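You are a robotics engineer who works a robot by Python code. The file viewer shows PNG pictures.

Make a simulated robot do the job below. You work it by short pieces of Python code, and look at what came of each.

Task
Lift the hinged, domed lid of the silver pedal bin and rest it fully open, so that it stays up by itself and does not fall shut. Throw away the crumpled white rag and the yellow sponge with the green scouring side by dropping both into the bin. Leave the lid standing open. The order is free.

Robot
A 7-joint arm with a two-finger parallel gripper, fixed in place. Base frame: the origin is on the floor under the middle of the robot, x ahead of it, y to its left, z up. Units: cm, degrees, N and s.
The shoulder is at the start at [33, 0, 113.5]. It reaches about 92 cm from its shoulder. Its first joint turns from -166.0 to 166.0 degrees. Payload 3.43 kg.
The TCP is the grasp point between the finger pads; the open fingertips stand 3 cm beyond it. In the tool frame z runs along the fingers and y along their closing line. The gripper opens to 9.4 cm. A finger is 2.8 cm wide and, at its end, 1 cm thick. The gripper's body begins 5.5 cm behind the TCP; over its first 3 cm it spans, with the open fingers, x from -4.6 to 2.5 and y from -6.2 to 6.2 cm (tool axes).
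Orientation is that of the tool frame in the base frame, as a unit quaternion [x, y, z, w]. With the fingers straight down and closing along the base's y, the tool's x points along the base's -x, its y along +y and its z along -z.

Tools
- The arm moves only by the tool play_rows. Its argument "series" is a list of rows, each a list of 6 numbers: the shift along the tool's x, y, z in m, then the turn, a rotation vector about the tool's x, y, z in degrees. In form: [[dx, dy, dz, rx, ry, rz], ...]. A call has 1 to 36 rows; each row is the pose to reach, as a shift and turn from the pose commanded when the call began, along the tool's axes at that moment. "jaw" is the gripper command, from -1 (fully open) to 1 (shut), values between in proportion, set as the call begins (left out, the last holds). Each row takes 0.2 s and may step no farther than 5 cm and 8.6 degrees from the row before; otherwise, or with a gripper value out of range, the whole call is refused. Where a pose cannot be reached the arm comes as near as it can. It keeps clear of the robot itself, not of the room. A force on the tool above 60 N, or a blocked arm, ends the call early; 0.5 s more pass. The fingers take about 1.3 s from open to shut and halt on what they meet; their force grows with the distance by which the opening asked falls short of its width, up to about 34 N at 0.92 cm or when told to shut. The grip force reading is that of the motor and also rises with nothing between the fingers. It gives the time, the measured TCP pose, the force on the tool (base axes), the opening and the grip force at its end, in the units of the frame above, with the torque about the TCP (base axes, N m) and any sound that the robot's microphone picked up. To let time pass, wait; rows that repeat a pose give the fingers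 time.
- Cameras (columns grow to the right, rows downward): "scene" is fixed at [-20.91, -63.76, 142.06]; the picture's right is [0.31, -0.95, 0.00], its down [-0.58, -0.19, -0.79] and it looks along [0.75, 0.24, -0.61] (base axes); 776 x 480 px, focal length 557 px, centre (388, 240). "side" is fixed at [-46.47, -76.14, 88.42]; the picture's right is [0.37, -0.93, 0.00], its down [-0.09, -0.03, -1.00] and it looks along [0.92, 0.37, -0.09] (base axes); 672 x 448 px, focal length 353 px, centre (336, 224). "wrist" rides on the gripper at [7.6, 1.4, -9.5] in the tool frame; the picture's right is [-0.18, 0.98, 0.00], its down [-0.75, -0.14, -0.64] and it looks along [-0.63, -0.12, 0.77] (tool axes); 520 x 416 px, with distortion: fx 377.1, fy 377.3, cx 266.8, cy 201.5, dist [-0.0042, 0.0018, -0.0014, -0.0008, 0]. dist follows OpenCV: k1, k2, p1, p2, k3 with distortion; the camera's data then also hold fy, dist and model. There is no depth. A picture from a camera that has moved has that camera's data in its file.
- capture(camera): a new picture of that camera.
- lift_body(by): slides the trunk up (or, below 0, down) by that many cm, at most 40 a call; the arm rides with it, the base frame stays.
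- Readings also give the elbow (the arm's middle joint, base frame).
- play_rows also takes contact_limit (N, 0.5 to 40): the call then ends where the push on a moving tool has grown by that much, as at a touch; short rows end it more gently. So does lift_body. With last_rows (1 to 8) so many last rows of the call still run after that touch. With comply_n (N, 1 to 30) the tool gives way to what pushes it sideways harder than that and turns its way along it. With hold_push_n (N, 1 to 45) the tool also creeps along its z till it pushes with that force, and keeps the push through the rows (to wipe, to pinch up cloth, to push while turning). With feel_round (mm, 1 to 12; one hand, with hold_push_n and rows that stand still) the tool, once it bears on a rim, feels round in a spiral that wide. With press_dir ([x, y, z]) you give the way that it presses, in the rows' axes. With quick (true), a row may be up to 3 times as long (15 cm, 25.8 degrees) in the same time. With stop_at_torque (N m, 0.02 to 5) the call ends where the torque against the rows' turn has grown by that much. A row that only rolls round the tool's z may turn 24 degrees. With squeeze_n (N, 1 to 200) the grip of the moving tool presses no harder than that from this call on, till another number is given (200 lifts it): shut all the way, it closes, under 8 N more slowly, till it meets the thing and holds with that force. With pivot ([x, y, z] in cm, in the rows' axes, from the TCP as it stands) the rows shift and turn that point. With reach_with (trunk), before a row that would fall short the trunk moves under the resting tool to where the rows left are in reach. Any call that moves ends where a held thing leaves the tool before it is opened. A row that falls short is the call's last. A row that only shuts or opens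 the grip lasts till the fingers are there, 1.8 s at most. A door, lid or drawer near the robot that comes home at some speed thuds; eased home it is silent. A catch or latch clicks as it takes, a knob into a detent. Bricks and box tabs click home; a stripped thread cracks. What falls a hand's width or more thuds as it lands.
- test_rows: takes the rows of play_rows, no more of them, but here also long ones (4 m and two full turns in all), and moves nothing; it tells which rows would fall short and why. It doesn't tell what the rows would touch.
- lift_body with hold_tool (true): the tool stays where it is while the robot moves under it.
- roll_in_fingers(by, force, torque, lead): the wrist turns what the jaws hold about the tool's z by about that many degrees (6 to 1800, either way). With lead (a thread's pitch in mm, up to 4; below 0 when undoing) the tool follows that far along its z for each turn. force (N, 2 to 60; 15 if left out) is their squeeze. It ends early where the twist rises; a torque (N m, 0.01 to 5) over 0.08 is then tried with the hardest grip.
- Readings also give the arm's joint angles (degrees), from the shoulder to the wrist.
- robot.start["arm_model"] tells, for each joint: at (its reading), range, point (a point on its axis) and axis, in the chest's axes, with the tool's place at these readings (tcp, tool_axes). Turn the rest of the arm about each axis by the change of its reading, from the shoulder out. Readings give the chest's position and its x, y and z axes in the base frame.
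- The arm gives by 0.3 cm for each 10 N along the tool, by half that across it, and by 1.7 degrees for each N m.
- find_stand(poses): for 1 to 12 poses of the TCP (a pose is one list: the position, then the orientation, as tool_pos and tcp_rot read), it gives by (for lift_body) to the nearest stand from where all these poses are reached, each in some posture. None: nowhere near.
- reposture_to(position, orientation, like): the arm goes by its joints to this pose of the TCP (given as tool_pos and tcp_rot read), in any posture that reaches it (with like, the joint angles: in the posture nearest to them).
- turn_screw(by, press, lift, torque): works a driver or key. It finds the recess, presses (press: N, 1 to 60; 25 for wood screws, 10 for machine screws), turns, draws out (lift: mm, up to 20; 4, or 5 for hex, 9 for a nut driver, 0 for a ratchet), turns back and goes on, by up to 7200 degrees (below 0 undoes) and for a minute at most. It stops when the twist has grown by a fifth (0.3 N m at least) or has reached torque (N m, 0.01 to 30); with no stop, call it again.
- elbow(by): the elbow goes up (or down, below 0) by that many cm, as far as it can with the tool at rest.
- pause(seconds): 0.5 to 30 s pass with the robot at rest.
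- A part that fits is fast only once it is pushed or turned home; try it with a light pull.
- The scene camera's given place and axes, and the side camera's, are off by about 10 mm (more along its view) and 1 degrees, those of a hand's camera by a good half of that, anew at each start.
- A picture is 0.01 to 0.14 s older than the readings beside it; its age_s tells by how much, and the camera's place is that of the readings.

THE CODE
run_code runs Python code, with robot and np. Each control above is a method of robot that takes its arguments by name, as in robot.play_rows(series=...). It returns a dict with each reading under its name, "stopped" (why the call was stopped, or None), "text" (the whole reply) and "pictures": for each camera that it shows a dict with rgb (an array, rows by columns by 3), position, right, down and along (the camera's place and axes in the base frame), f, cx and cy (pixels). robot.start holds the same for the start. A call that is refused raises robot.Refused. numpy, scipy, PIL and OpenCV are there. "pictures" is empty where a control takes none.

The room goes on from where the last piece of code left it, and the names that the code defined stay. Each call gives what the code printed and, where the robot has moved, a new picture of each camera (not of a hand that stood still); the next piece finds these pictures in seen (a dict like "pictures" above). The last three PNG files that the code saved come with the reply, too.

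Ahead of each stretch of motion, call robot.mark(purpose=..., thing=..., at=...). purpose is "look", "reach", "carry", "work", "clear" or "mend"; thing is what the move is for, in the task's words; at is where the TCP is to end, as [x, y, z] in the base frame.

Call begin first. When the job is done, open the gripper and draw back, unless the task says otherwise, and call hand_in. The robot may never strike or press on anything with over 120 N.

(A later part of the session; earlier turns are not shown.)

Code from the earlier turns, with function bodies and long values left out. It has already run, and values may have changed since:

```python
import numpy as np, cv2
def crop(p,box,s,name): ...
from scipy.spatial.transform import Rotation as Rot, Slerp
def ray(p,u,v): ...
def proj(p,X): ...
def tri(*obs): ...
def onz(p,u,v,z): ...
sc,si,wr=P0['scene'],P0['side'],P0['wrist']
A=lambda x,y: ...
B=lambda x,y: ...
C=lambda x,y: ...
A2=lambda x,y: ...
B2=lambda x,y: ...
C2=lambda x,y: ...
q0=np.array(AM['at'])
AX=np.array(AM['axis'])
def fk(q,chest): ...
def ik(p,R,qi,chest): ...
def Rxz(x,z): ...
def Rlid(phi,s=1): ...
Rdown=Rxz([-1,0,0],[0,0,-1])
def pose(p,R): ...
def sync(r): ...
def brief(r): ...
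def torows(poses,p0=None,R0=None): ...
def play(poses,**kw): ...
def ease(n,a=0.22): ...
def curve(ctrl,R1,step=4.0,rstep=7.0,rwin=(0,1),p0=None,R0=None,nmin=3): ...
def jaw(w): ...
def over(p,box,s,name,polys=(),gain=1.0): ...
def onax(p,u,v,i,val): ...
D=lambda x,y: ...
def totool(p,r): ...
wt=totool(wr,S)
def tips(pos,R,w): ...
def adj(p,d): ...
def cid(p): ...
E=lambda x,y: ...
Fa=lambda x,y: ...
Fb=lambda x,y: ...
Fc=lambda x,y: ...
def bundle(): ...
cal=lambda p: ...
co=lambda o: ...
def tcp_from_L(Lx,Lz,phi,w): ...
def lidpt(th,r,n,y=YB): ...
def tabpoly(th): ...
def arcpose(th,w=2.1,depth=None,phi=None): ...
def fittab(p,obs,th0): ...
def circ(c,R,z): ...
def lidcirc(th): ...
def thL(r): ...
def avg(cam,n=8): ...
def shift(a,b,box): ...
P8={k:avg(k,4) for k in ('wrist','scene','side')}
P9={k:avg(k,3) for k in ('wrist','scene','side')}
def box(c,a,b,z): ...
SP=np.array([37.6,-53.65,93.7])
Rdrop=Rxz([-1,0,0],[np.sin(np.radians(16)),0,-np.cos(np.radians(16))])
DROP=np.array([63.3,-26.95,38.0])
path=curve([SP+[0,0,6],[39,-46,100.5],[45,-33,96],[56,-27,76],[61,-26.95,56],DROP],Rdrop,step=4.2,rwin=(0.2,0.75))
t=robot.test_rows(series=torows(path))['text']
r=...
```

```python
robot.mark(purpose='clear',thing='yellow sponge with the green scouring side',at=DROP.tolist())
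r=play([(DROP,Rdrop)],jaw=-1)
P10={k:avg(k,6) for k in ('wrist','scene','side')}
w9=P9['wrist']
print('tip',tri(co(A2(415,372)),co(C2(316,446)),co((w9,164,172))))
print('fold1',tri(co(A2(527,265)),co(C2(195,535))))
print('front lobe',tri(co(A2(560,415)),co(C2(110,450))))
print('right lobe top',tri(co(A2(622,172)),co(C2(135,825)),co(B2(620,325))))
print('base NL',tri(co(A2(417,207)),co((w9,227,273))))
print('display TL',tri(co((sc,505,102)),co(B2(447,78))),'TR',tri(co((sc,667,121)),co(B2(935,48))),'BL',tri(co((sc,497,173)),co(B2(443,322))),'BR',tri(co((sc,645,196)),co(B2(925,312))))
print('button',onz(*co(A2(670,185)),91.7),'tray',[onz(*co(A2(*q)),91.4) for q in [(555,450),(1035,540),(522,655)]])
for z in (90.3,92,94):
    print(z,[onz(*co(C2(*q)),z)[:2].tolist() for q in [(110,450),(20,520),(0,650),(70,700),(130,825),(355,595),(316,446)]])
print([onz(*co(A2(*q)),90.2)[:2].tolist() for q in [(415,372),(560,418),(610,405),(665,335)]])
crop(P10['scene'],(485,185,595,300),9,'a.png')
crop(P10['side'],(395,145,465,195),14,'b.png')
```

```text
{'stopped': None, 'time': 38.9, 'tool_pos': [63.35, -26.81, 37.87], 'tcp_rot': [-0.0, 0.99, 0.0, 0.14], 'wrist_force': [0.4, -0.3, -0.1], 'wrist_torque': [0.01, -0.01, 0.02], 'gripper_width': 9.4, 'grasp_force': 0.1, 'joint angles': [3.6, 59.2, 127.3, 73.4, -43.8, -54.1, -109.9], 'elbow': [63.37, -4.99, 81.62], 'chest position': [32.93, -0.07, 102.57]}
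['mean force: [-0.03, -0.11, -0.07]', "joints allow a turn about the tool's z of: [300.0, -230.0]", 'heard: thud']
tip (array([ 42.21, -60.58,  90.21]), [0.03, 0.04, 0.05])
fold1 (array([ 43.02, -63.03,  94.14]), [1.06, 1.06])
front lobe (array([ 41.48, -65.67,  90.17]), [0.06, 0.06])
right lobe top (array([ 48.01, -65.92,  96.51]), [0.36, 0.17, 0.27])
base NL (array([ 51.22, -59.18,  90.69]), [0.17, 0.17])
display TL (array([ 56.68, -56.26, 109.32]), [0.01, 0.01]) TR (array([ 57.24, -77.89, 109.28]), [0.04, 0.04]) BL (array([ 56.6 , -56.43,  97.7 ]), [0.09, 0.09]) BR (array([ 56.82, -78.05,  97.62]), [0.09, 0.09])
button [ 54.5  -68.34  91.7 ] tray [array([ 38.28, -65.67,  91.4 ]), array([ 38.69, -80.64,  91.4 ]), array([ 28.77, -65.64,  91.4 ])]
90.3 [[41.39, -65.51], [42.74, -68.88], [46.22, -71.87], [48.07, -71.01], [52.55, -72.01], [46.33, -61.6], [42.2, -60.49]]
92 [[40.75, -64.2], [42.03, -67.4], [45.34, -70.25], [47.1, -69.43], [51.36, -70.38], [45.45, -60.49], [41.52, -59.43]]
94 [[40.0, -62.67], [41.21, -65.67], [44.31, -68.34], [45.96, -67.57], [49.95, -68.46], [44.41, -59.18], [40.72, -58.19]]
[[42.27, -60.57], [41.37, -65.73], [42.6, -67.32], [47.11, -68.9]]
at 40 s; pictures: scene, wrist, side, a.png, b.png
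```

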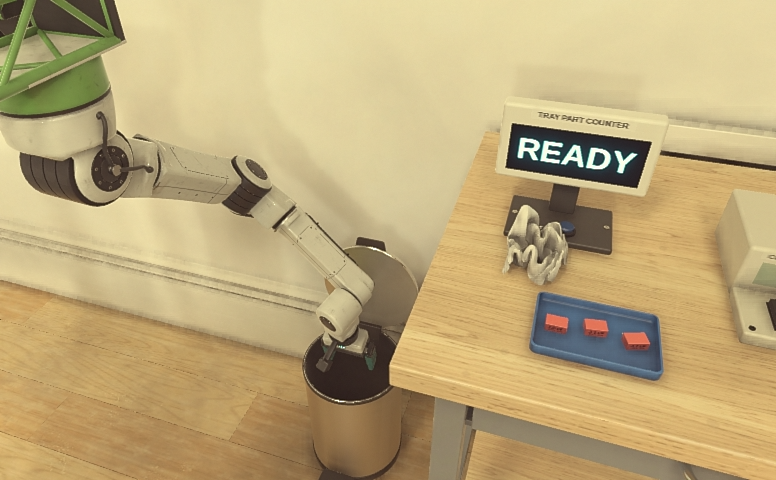

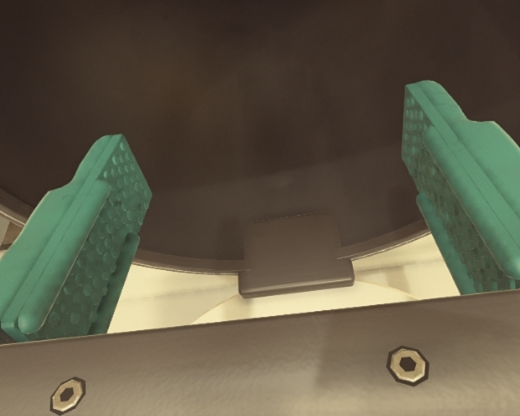

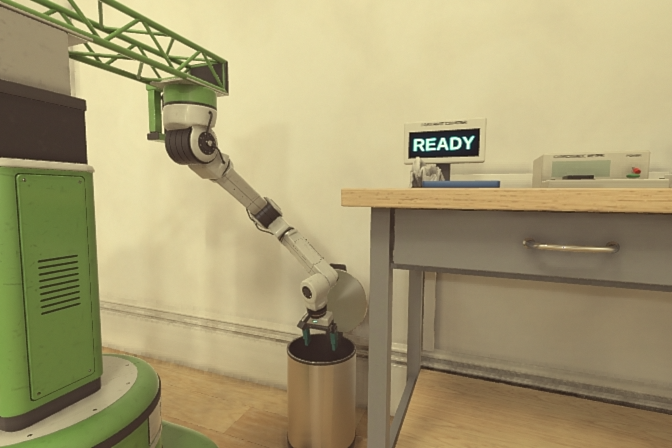

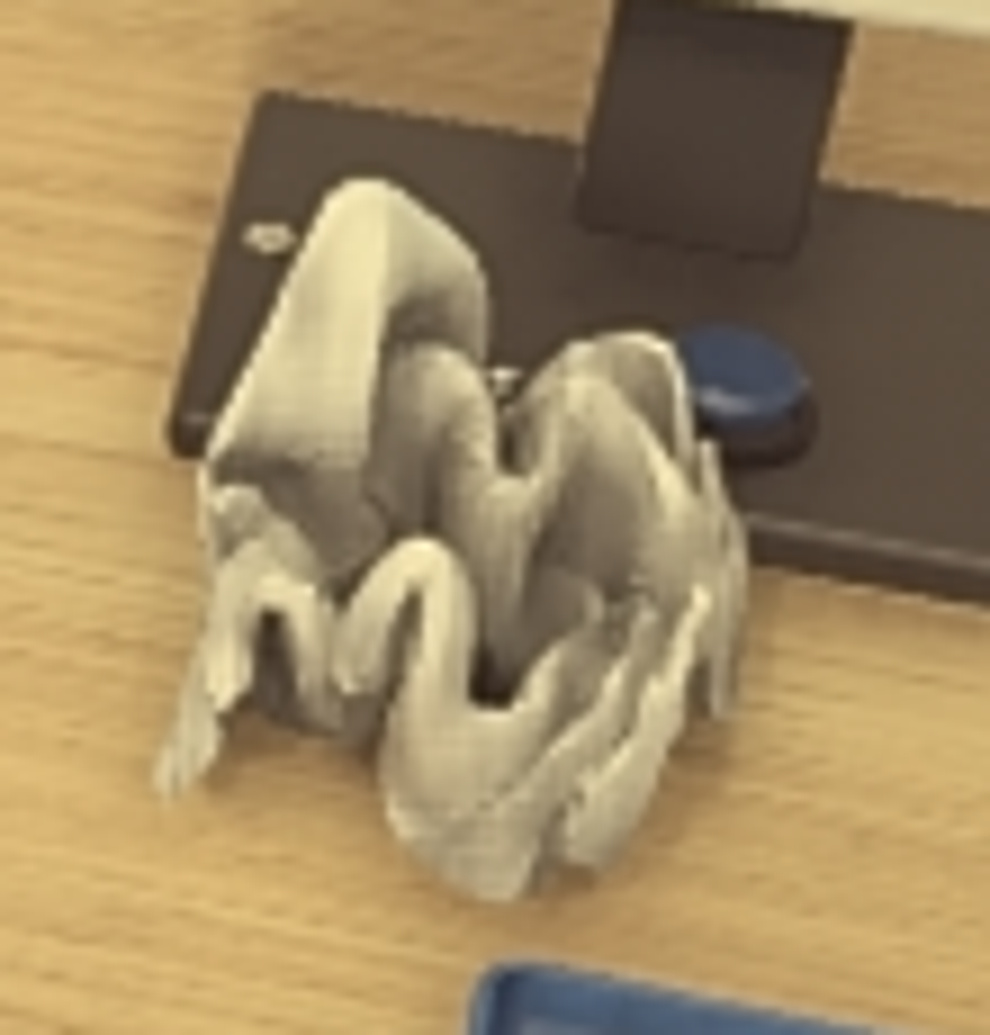

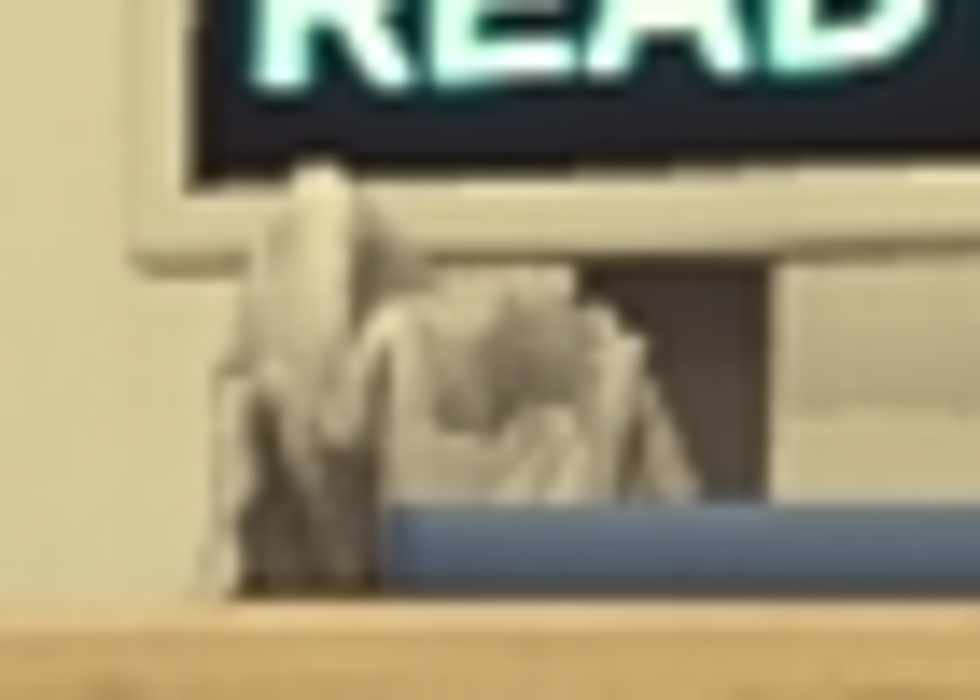

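```python
ch=np.array([32.93,-.07,102.55])
def j6axis(q):
    R=np.eye(3)
    for i in range(5): R=R@Rot.from_rotvec(AX[i]*np.radians(q[i]-q0[i])).as_matrix()
    return R@AX[5]
q9=np.array([43.4,110.1,89.9,74.0,-109.5,-95.8,-118.7]);pts=fk(q9,ch)[2];a=j6axis(q9);print(a,pts[5])
over(cal(P9['scene']),(330,0,580,200),4,'a.png',[([pts[5]+a*k for k in (-12,-10,-8,-4,0,4,8,10,12)],(255,0,0)),(pts[3:7],(0,0,255))])
Rrag=Rxz([-1,0,0],[np.tan(np.radians(16)),-np.tan(np.radians(5)),-1])
TIP=np.array([45.6,-64.3,91.3]);RAG=TIP-Rrag.apply([0,0,3]);PRE=RAG-Rrag.apply([0,0,8.5]);print(RAG,PRE)
path=curve([[60,-26.95,56],[53,-27,78],[44,-33,98],[41,-47,104.5],[41.3,-58,104.5],PRE],Rrag,step=4.2,rwin=(0.3,0.9))
print(len(path),[p.round(1).tolist() for p,_ in path[12:]])
print(robot.test_rows(series=torows(path+[(RAG,Rrag)]))['text'])
q=q9.copy()
for p,R in path[-8::2]+[(PRE,Rrag),(RAG,Rrag)]:
    q,e=ik(p,R,q,ch);pts=fk(q,ch)[2];print(q.round(),round(e,2),pts[3].round(),pts[5].round(1),(pts[5]-10*j6axis(q)).round(1))
```

```text
[-0.87992986  0.47520944  0.00238976] [ 37.57778009 -54.04544606 119.76419922]
[ 44.77599677 -64.04858901  94.17364076] [ 42.44132096 -63.33625787 102.3156229 ]
28 [[51.9, -28.5, 79.4], [50.4, -29.2, 83.2], [48.9, -30.1, 86.9], [47.3, -31.4, 90.5], [45.8, -33.1, 93.9], [44.4, -35.4, 97.1], [43.2, -38.4, 99.7], [42.3, -41.9, 101.7], [41.7, -45.7, 103.0], [41.4, -49.8, 103.8], [41.4, -53.7, 104.1], [41.5, -57.0, 103.9], [41.8, -59.6, 103.5], [42.1, -61.5, 103.0], [42.3, -62.7, 102.5], [42.4, -63.3, 102.3]]
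every row is in reach
[  31.  120.   86.   94. -105.  -98. -126.] 0.0 [ 58. -20. 121.] [ 36.1 -44.3 122.7] [ 43.9 -50.  125.3]
[  43.  119.   91.   75. -101. -100. -118.] 0.0 [ 54. -25. 120.] [ 35.7 -52.  123.8] [ 44.2 -56.5 126.6]
[  52.  116.   95.   59.  -98. -100. -110.] 0.0 [ 51. -29. 118.] [ 36.2 -57.9 123.1] [ 45.2 -61.  126. ]
[  57.  114.   98.   50.  -96.  -99. -104.] 0.0 [ 49. -31. 117.] [ 36.7 -61.  122.2] [ 46.  -63.3 125.1]
[  58.  113.   98.   47.  -96.  -99. -103.] 0.0 [ 48. -31. 117.] [ 36.8 -61.6 122. ] [ 46.2 -63.7 124.8]
[  55.  107.  100.   52.  -93.  -92. -105.] 0.0 [ 50. -31. 113.] [ 39.1 -62.3 113.8] [ 48.4 -64.7 116.7]
at 40 s; pictures: scene, wrist, side, a.png
```

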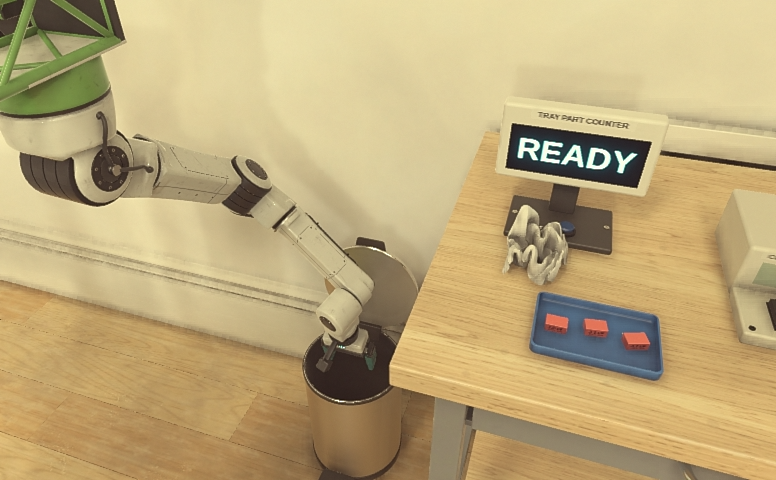

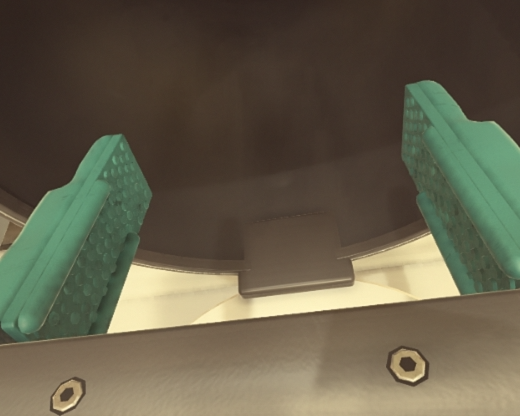

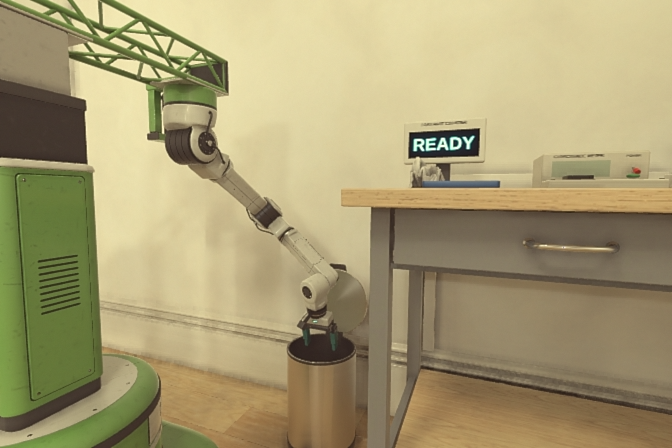

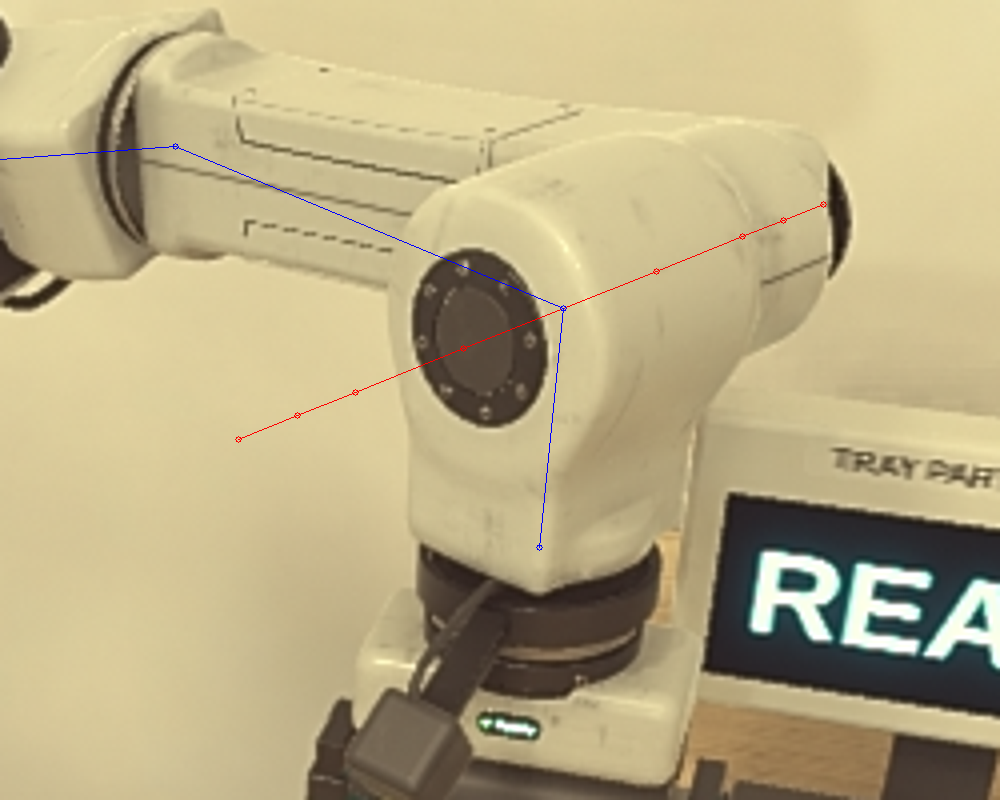

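```python
robot.mark(purpose='reach',thing='crumpled white rag',at=RAG.round(2).tolist())
r=play(path,jaw=-1)
P11={k:avg(k,3) for k in ('wrist','scene','side')}
over(cal(P11['wrist']),(0,0,520,416),2,'a.png',tips(RAG,Rrag,9.5))
over(cal(P10['scene']),(485,185,595,300),8,'b.png',tips(RAG,Rrag,9.5)+[(a,(0,0,255)) for a,_ in tips(RAG-Rrag.apply([0,0,3.5]),Rrag,9.5)])
print('lid',shift(P8['scene'],P11['scene'],(315,250,345,290)))
```

```text
{'stopped': None, 'time': 45.7, 'tool_pos': [42.6, -63.49, 101.72], 'tcp_rot': [-0.01, 0.99, -0.04, 0.14], 'wrist_force': [-0.1, -0.7, -0.2], 'wrist_torque': [0.01, -0.03, -0.02], 'gripper_width': 9.4, 'grasp_force': 0.0, 'joint angles': [57.8, 109.4, 90.1, 46.8, -87.4, -102.7, -103.4], 'elbow': [48.2, -31.38, 114.86], 'chest position': [32.92, -0.08, 102.56]}
["joints allow a turn about the tool's z of: [270.0, -70.0]"]
lid (array([-0.01, -0.  ], dtype=float32), 1.0)
at 46 s; pictures: scene, wrist, side, a.png, b.png
```

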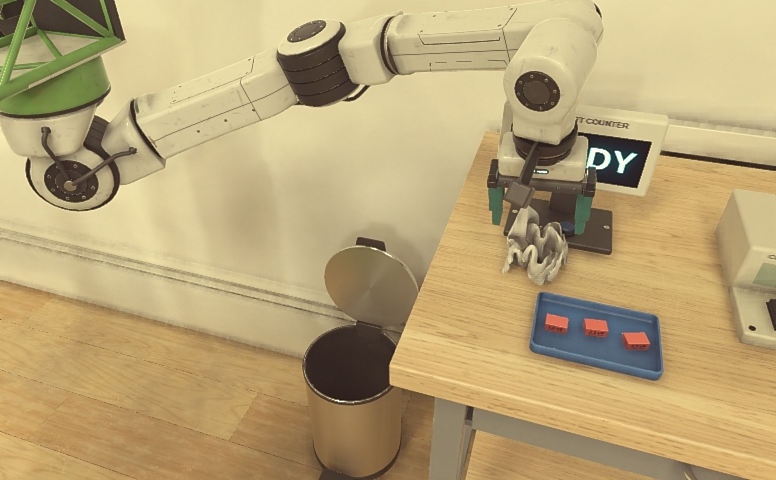

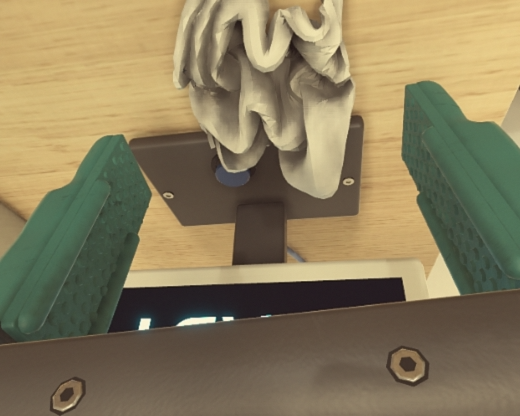

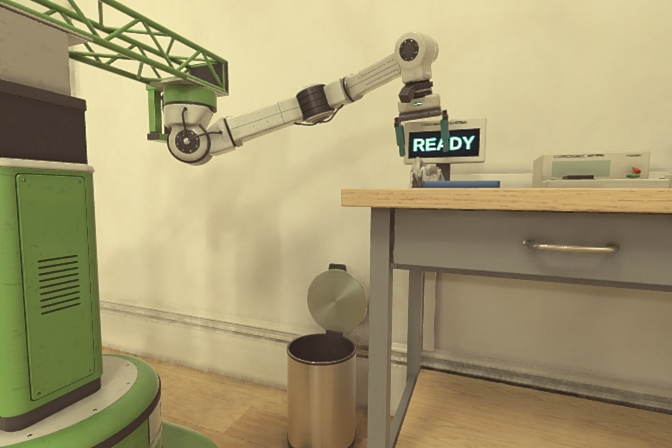

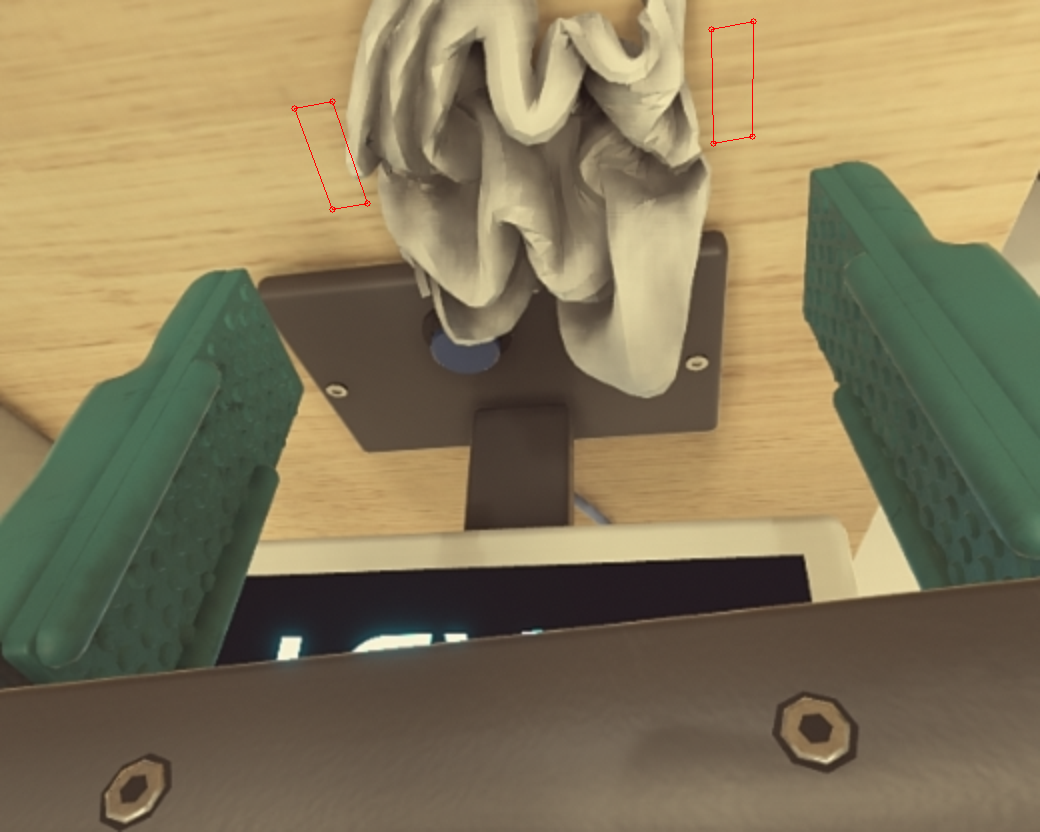

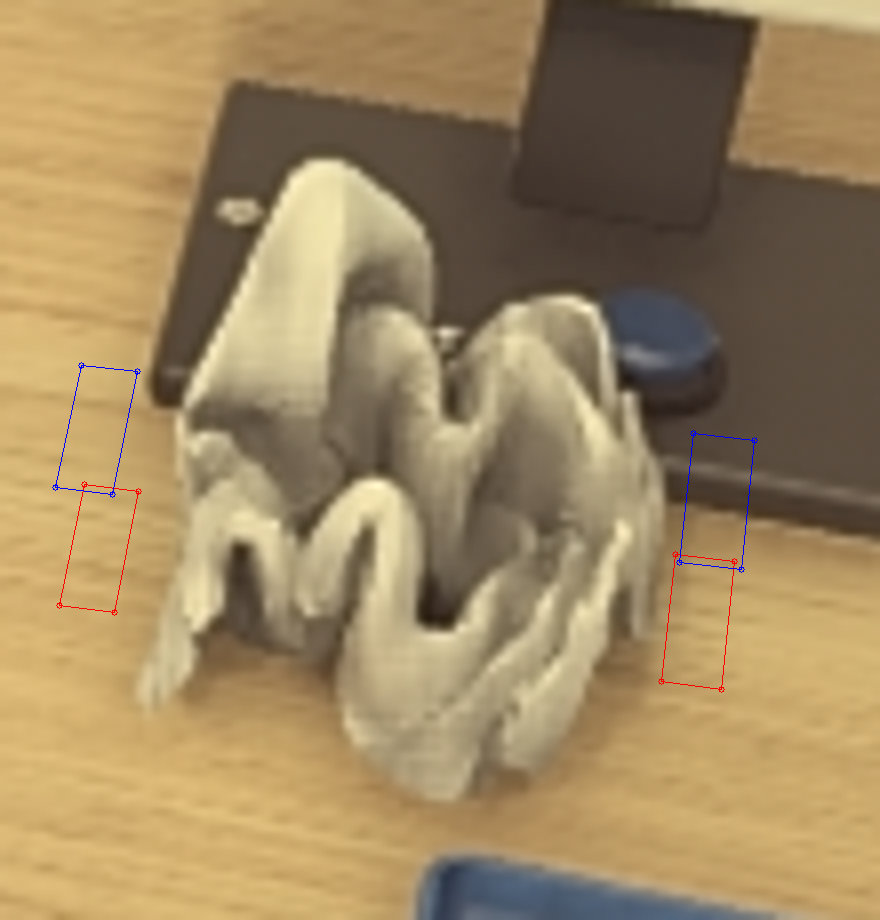

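```python
sync(r)
RAG=RAG+[0,-0.1,0.2]
robot.mark(purpose='reach',thing='crumpled white rag',at=RAG.round(2).tolist())
r=play(curve([RAG],Rrag,step=1.7))
if r['stopped'] is None and abs(r['wrist_force'][2])<4:
    r=play([(RAG,Rrag)],jaw=1,squeeze_n=20)
```

```text
{'stopped': None, 'time': 47.3, 'tool_pos': [44.64, -64.19, 94.57], 'tcp_rot': [-0.01, 0.99, -0.04, 0.14], 'wrist_force': [0.4, -1.0, 0.1], 'wrist_torque': [0.0, -0.02, -0.02], 'gripper_width': 9.4, 'grasp_force': 0.0, 'joint angles': [55.3, 103.7, 92.3, 50.3, -85.3, -96.6, -104.6], 'elbow': [50.46, -31.79, 111.42], 'chest position': [33.02, 0.05, 102.69]}
["joints allow a turn about the tool's z of: [270.0, -60.0]"]
{'stopped': None, 'time': 48.9, 'tool_pos': [44.66, -64.22, 94.68], 'tcp_rot': [-0.0, 0.99, -0.04, 0.14], 'wrist_force': [0.1, 0.1, 0.4], 'wrist_torque': [-0.01, 0.03, -0.01], 'gripper_width': 7.3, 'grasp_force': 8.0, 'joint angles': [55.2, 103.6, 92.2, 50.6, -85.1, -96.4, -104.9], 'elbow': [50.46, -31.79, 111.42], 'chest position': [33.03, 0.05, 102.68]}
['mean force: [-0.08, 0.11, 0.36]', "joints allow a turn about the tool's z of: [270.0, -60.0]"]
at 49 s; pictures: scene, wrist, side
```

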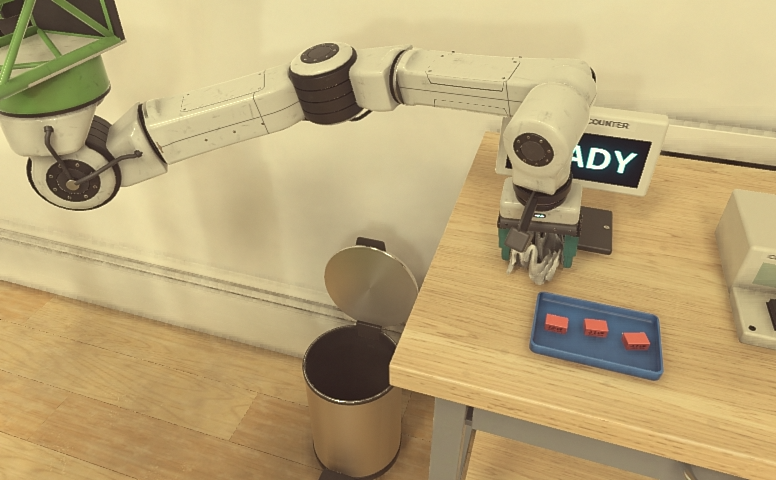

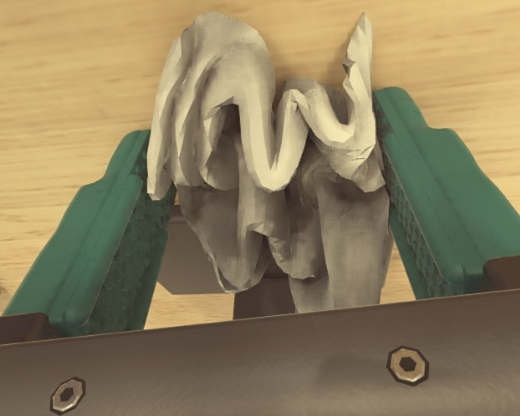

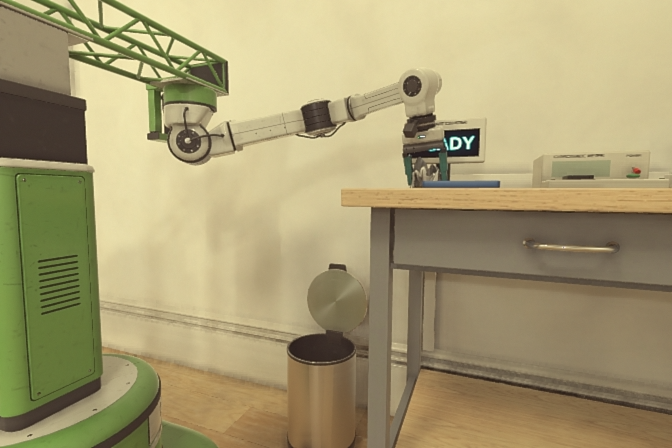

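```python
DROP2=np.array([63.5,-26.95,38.0])
robot.mark(purpose='carry',thing='crumpled white rag',at=DROP2.tolist())
r=play(curve([RAG+[-1,0.3,5.5],[43.3,-58.5,100.5]],Rrag,step=2.4))
```

```text
{'stopped': None, 'time': 50.4, 'tool_pos': [43.26, -58.44, 100.53], 'tcp_rot': [-0.0, 0.99, -0.04, 0.14], 'wrist_force': [-0.1, 0.1, 0.1], 'wrist_torque': [0.01, 0.02, -0.06], 'gripper_width': 5.42, 'grasp_force': 13.9, 'joint angles': [47.5, 109.8, 88.0, 65.5, -90.5, -101.7, -112.2], 'elbow': [53.88, -28.15, 115.33], 'chest position': [33.06, 0.02, 102.53]}
["joints allow a turn about the tool's z of: [280.0, -60.0]"]
at 50 s; pictures: scene, wrist, side
```

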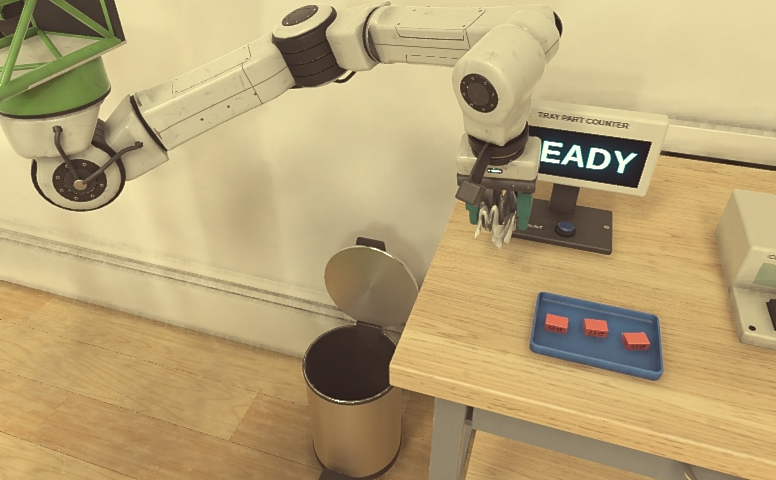

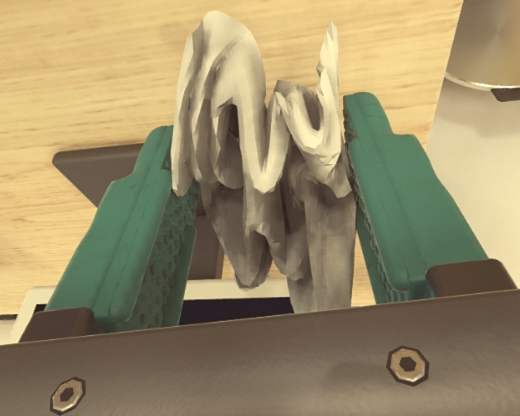

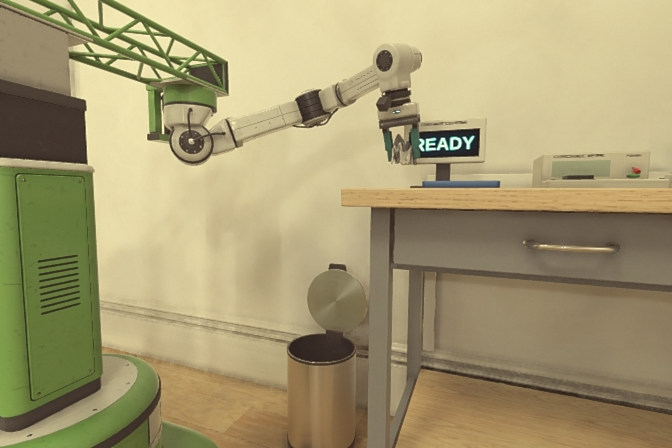

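```python
DROP2=np.array([63.3,-26.95,37.8])
path=curve([[43.3,-46,101],[47,-33,96],[56,-27,76],[61,-26.95,56],DROP2],Rdrop,step=4.2,rwin=(0.1,0.7))
t=robot.test_rows(series=torows(path))['text'];print(len(path),t)
if 'every row' in t:
    robot.mark(purpose='carry',thing='crumpled white rag',at=DROP2.tolist())
    r=play(path)
```

```text
26 every row is in reach
{'stopped': None, 'time': 56.0, 'tool_pos': [63.51, -26.95, 38.18], 'tcp_rot': [-0.0, 0.99, 0.0, 0.14], 'wrist_force': [0.2, -0.8, -0.7], 'wrist_torque': [0.01, 0.02, 0.01], 'gripper_width': 4.24, 'grasp_force': 17.4, 'joint angles': [2.1, 58.7, 126.2, 74.6, -42.4, -55.1, -109.0], 'elbow': [63.65, -4.32, 81.75], 'chest position': [33.03, -0.05, 102.72]}
["joints allow a turn about the tool's z of: [300.0, -230.0]"]
at 56 s; pictures: scene, wrist, side
```

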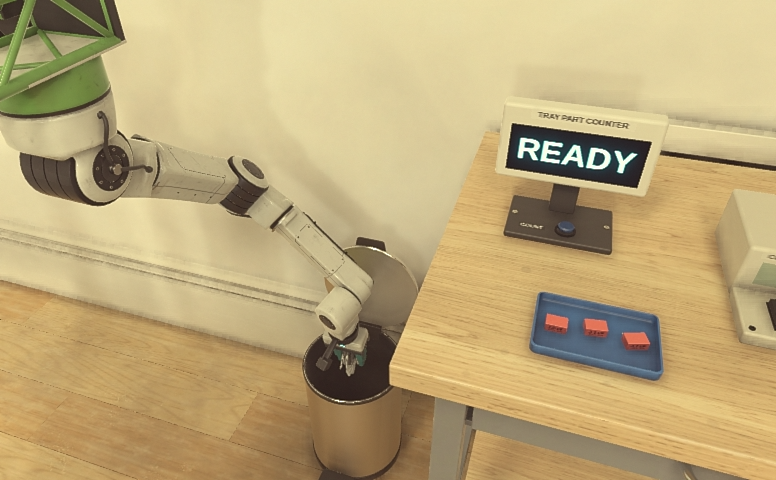

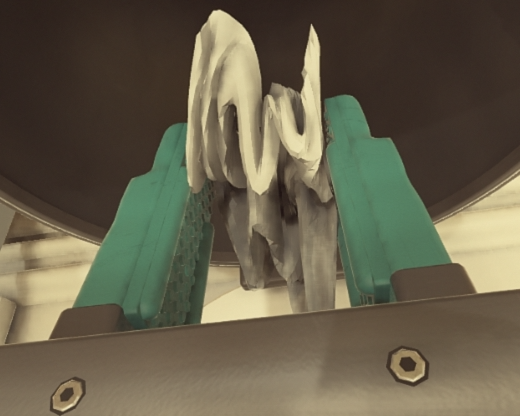

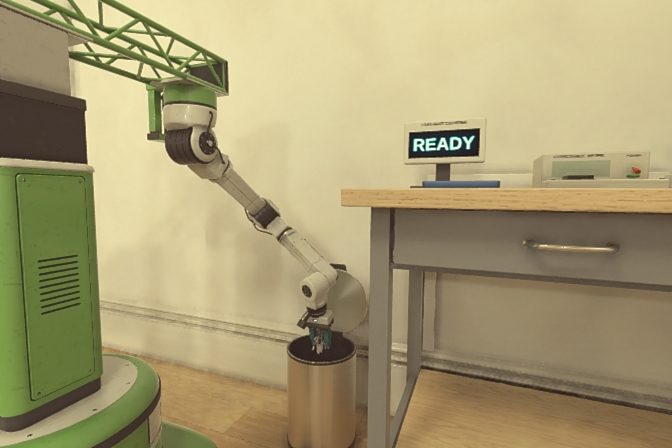

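```python
robot.mark(purpose='clear',thing='crumpled white rag',at=DROP2.tolist())
r=play([(DROP2,Rdrop)],jaw=-1)
# plan a retreat whose end also lets the wrist camera see the bin's floor
wc=cal(wt)
for END,lean in (([57,-28,66],-8),([57,-28,66],-14),([60,-28,70],-14)):
    Re=Rxz([-1,0,0],[np.sin(np.radians(lean)),0,-np.cos(np.radians(lean))])
    Q=np.array([[53,-27,34.6],[56,-27,3],[64.5,-27,3],[75,-27,3],[76,-27,34.6]])
    print(END,lean,proj(wc,Re.inv().apply(Q-END)).round().tolist(),(END-Re.apply([0,0,20.5])).round())
```

```text
{'stopped': None, 'time': 57.4, 'tool_pos': [63.49, -26.96, 38.21], 'tcp_rot': [-0.0, 0.99, 0.0, 0.14], 'wrist_force': [0.4, 0.4, -0.9], 'wrist_torque': [0.0, -0.01, -0.01], 'gripper_width': 9.39, 'grasp_force': 0.0, 'joint angles': [2.0, 58.7, 126.1, 74.7, -42.4, -55.1, -108.9], 'elbow': [63.65, -4.32, 81.75], 'chest position': [33.03, -0.05, 102.72]}
['mean force: [-0.19, -0.16, -0.15]', "joints allow a turn about the tool's z of: [300.0, -230.0]", 'heard: thud']
[57, -28, 66] -8 [[276.0, -14.0], [279.0, -3.0], [287.0, 49.0], [295.0, 105.0], [307.0, 193.0]] [ 60. -28.  86.]
[57, -28, 66] -14 [[282.0, 23.0], [285.0, 38.0], [292.0, 87.0], [300.0, 140.0], [311.0, 223.0]] [ 62. -28.  86.]
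[60, -28, 70] -14 [[277.0, -8.0], [283.0, 19.0], [290.0, 67.0], [297.0, 121.0], [306.0, 188.0]] [ 65. -28.  90.]
at 58 s; pictures: scene, wrist, side
```

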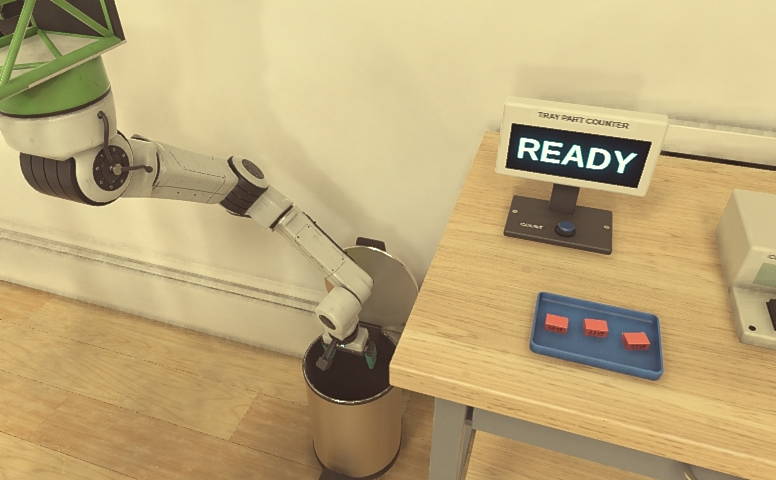

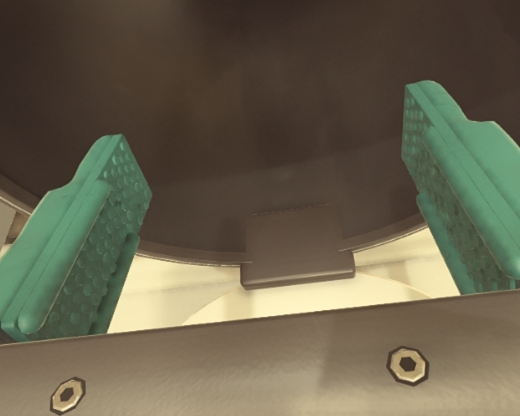

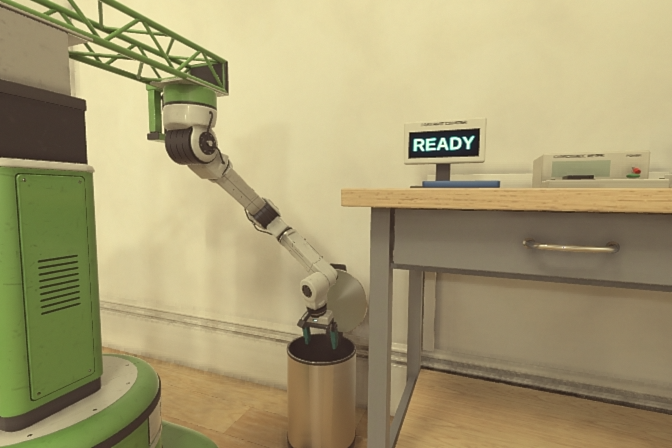

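```python
sync(r)
END=np.array([57.,-27,68]);Re=Rxz([-1,0,0],[np.sin(np.radians(-9)),0,-np.cos(np.radians(-9))])
path=curve([[60,-27,52],END],Re,step=4.0,rwin=(0.25,1))
t=robot.test_rows(series=torows(path))['text'];print(len(path),t)
if 'every row' in t:
    robot.mark(purpose='clear',thing='silver pedal bin',at=END.tolist())
    r=play(path)
    P12={k:avg(k,4) for k in ('wrist','scene','side')}
    over(P12['wrist'],(160,0,420,220),4,'a.png',gain=1.6)
    print('lid',shift(P8['scene'],P12['scene'],(385,250,415,300)),shift(P9['side'],P12['side'],(335,262,368,335)),'bin foot',shift(sc,P12['scene'],(305,440,405,480)),'tray',shift(sc,P12['scene'],(525,290,670,385)),'display',shift(sc,P12['scene'],(495,95,670,200)))
```

```text
10 every row is in reach
{'stopped': None, 'time': 59.9, 'tool_pos': [56.83, -27.18, 67.96], 'tcp_rot': [0.0, 1.0, -0.0, -0.08], 'wrist_force': [0.4, 0.5, -0.5], 'wrist_torque': [-0.01, 0.01, -0.05], 'gripper_width': 9.39, 'grasp_force': 0.1, 'joint angles': [-10.8, 82.2, 108.8, 110.3, -85.0, -73.5, -99.9], 'elbow': [69.69, 3.1, 96.44], 'chest position': [33.03, -0.05, 102.67]}
["joints allow a turn about the tool's z of: [270.0, -70.0]"]
lid (array([-0.18, -0.14], dtype=float32), 0.934) (array([0.15, 0.  ], dtype=float32), 0.984) bin foot (array([-0.25, -0.09], dtype=float32), 0.979) tray (array([0.04, 0.05], dtype=float32), 0.999) display (array([-0.  ,  0.02], dtype=float32), 0.999)
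at 60 s; pictures: scene, wrist, side, a.png
```

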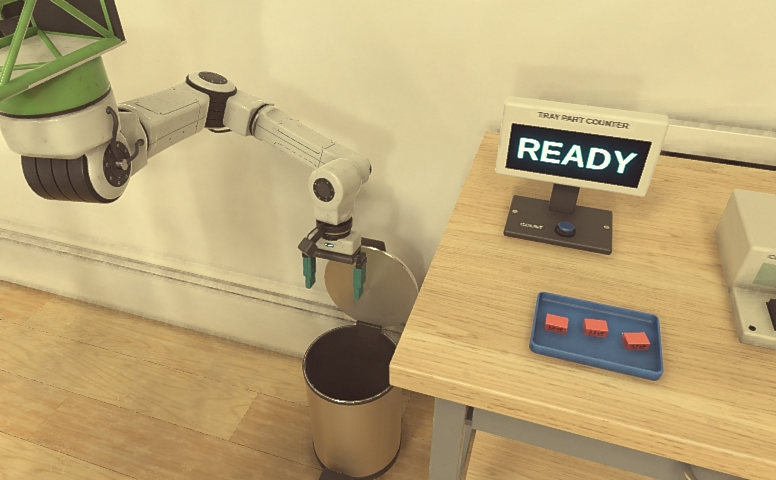

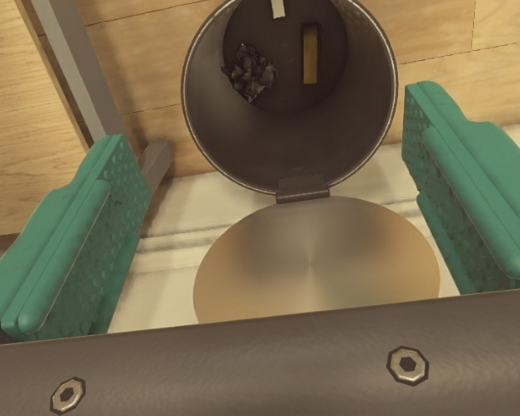

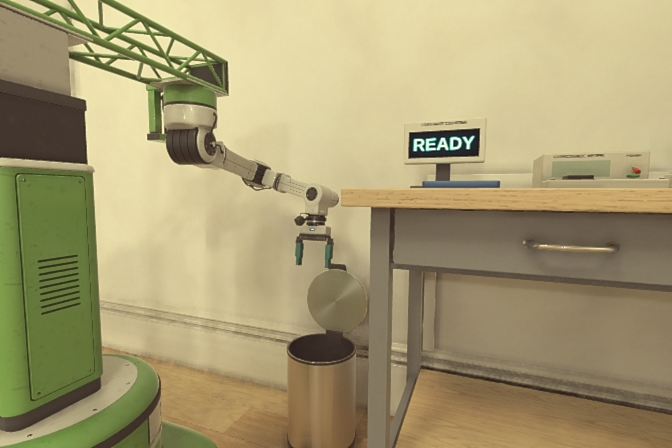

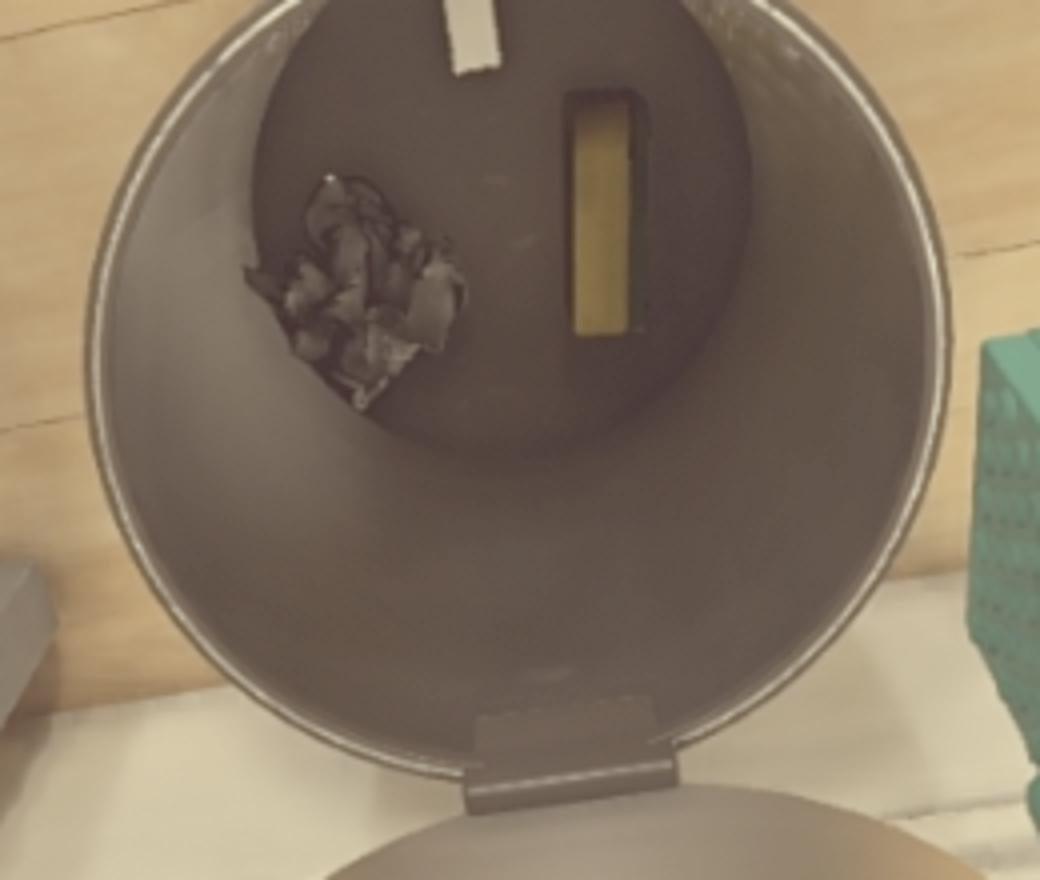

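Request:
hand_in()

```text
Handed in.
```

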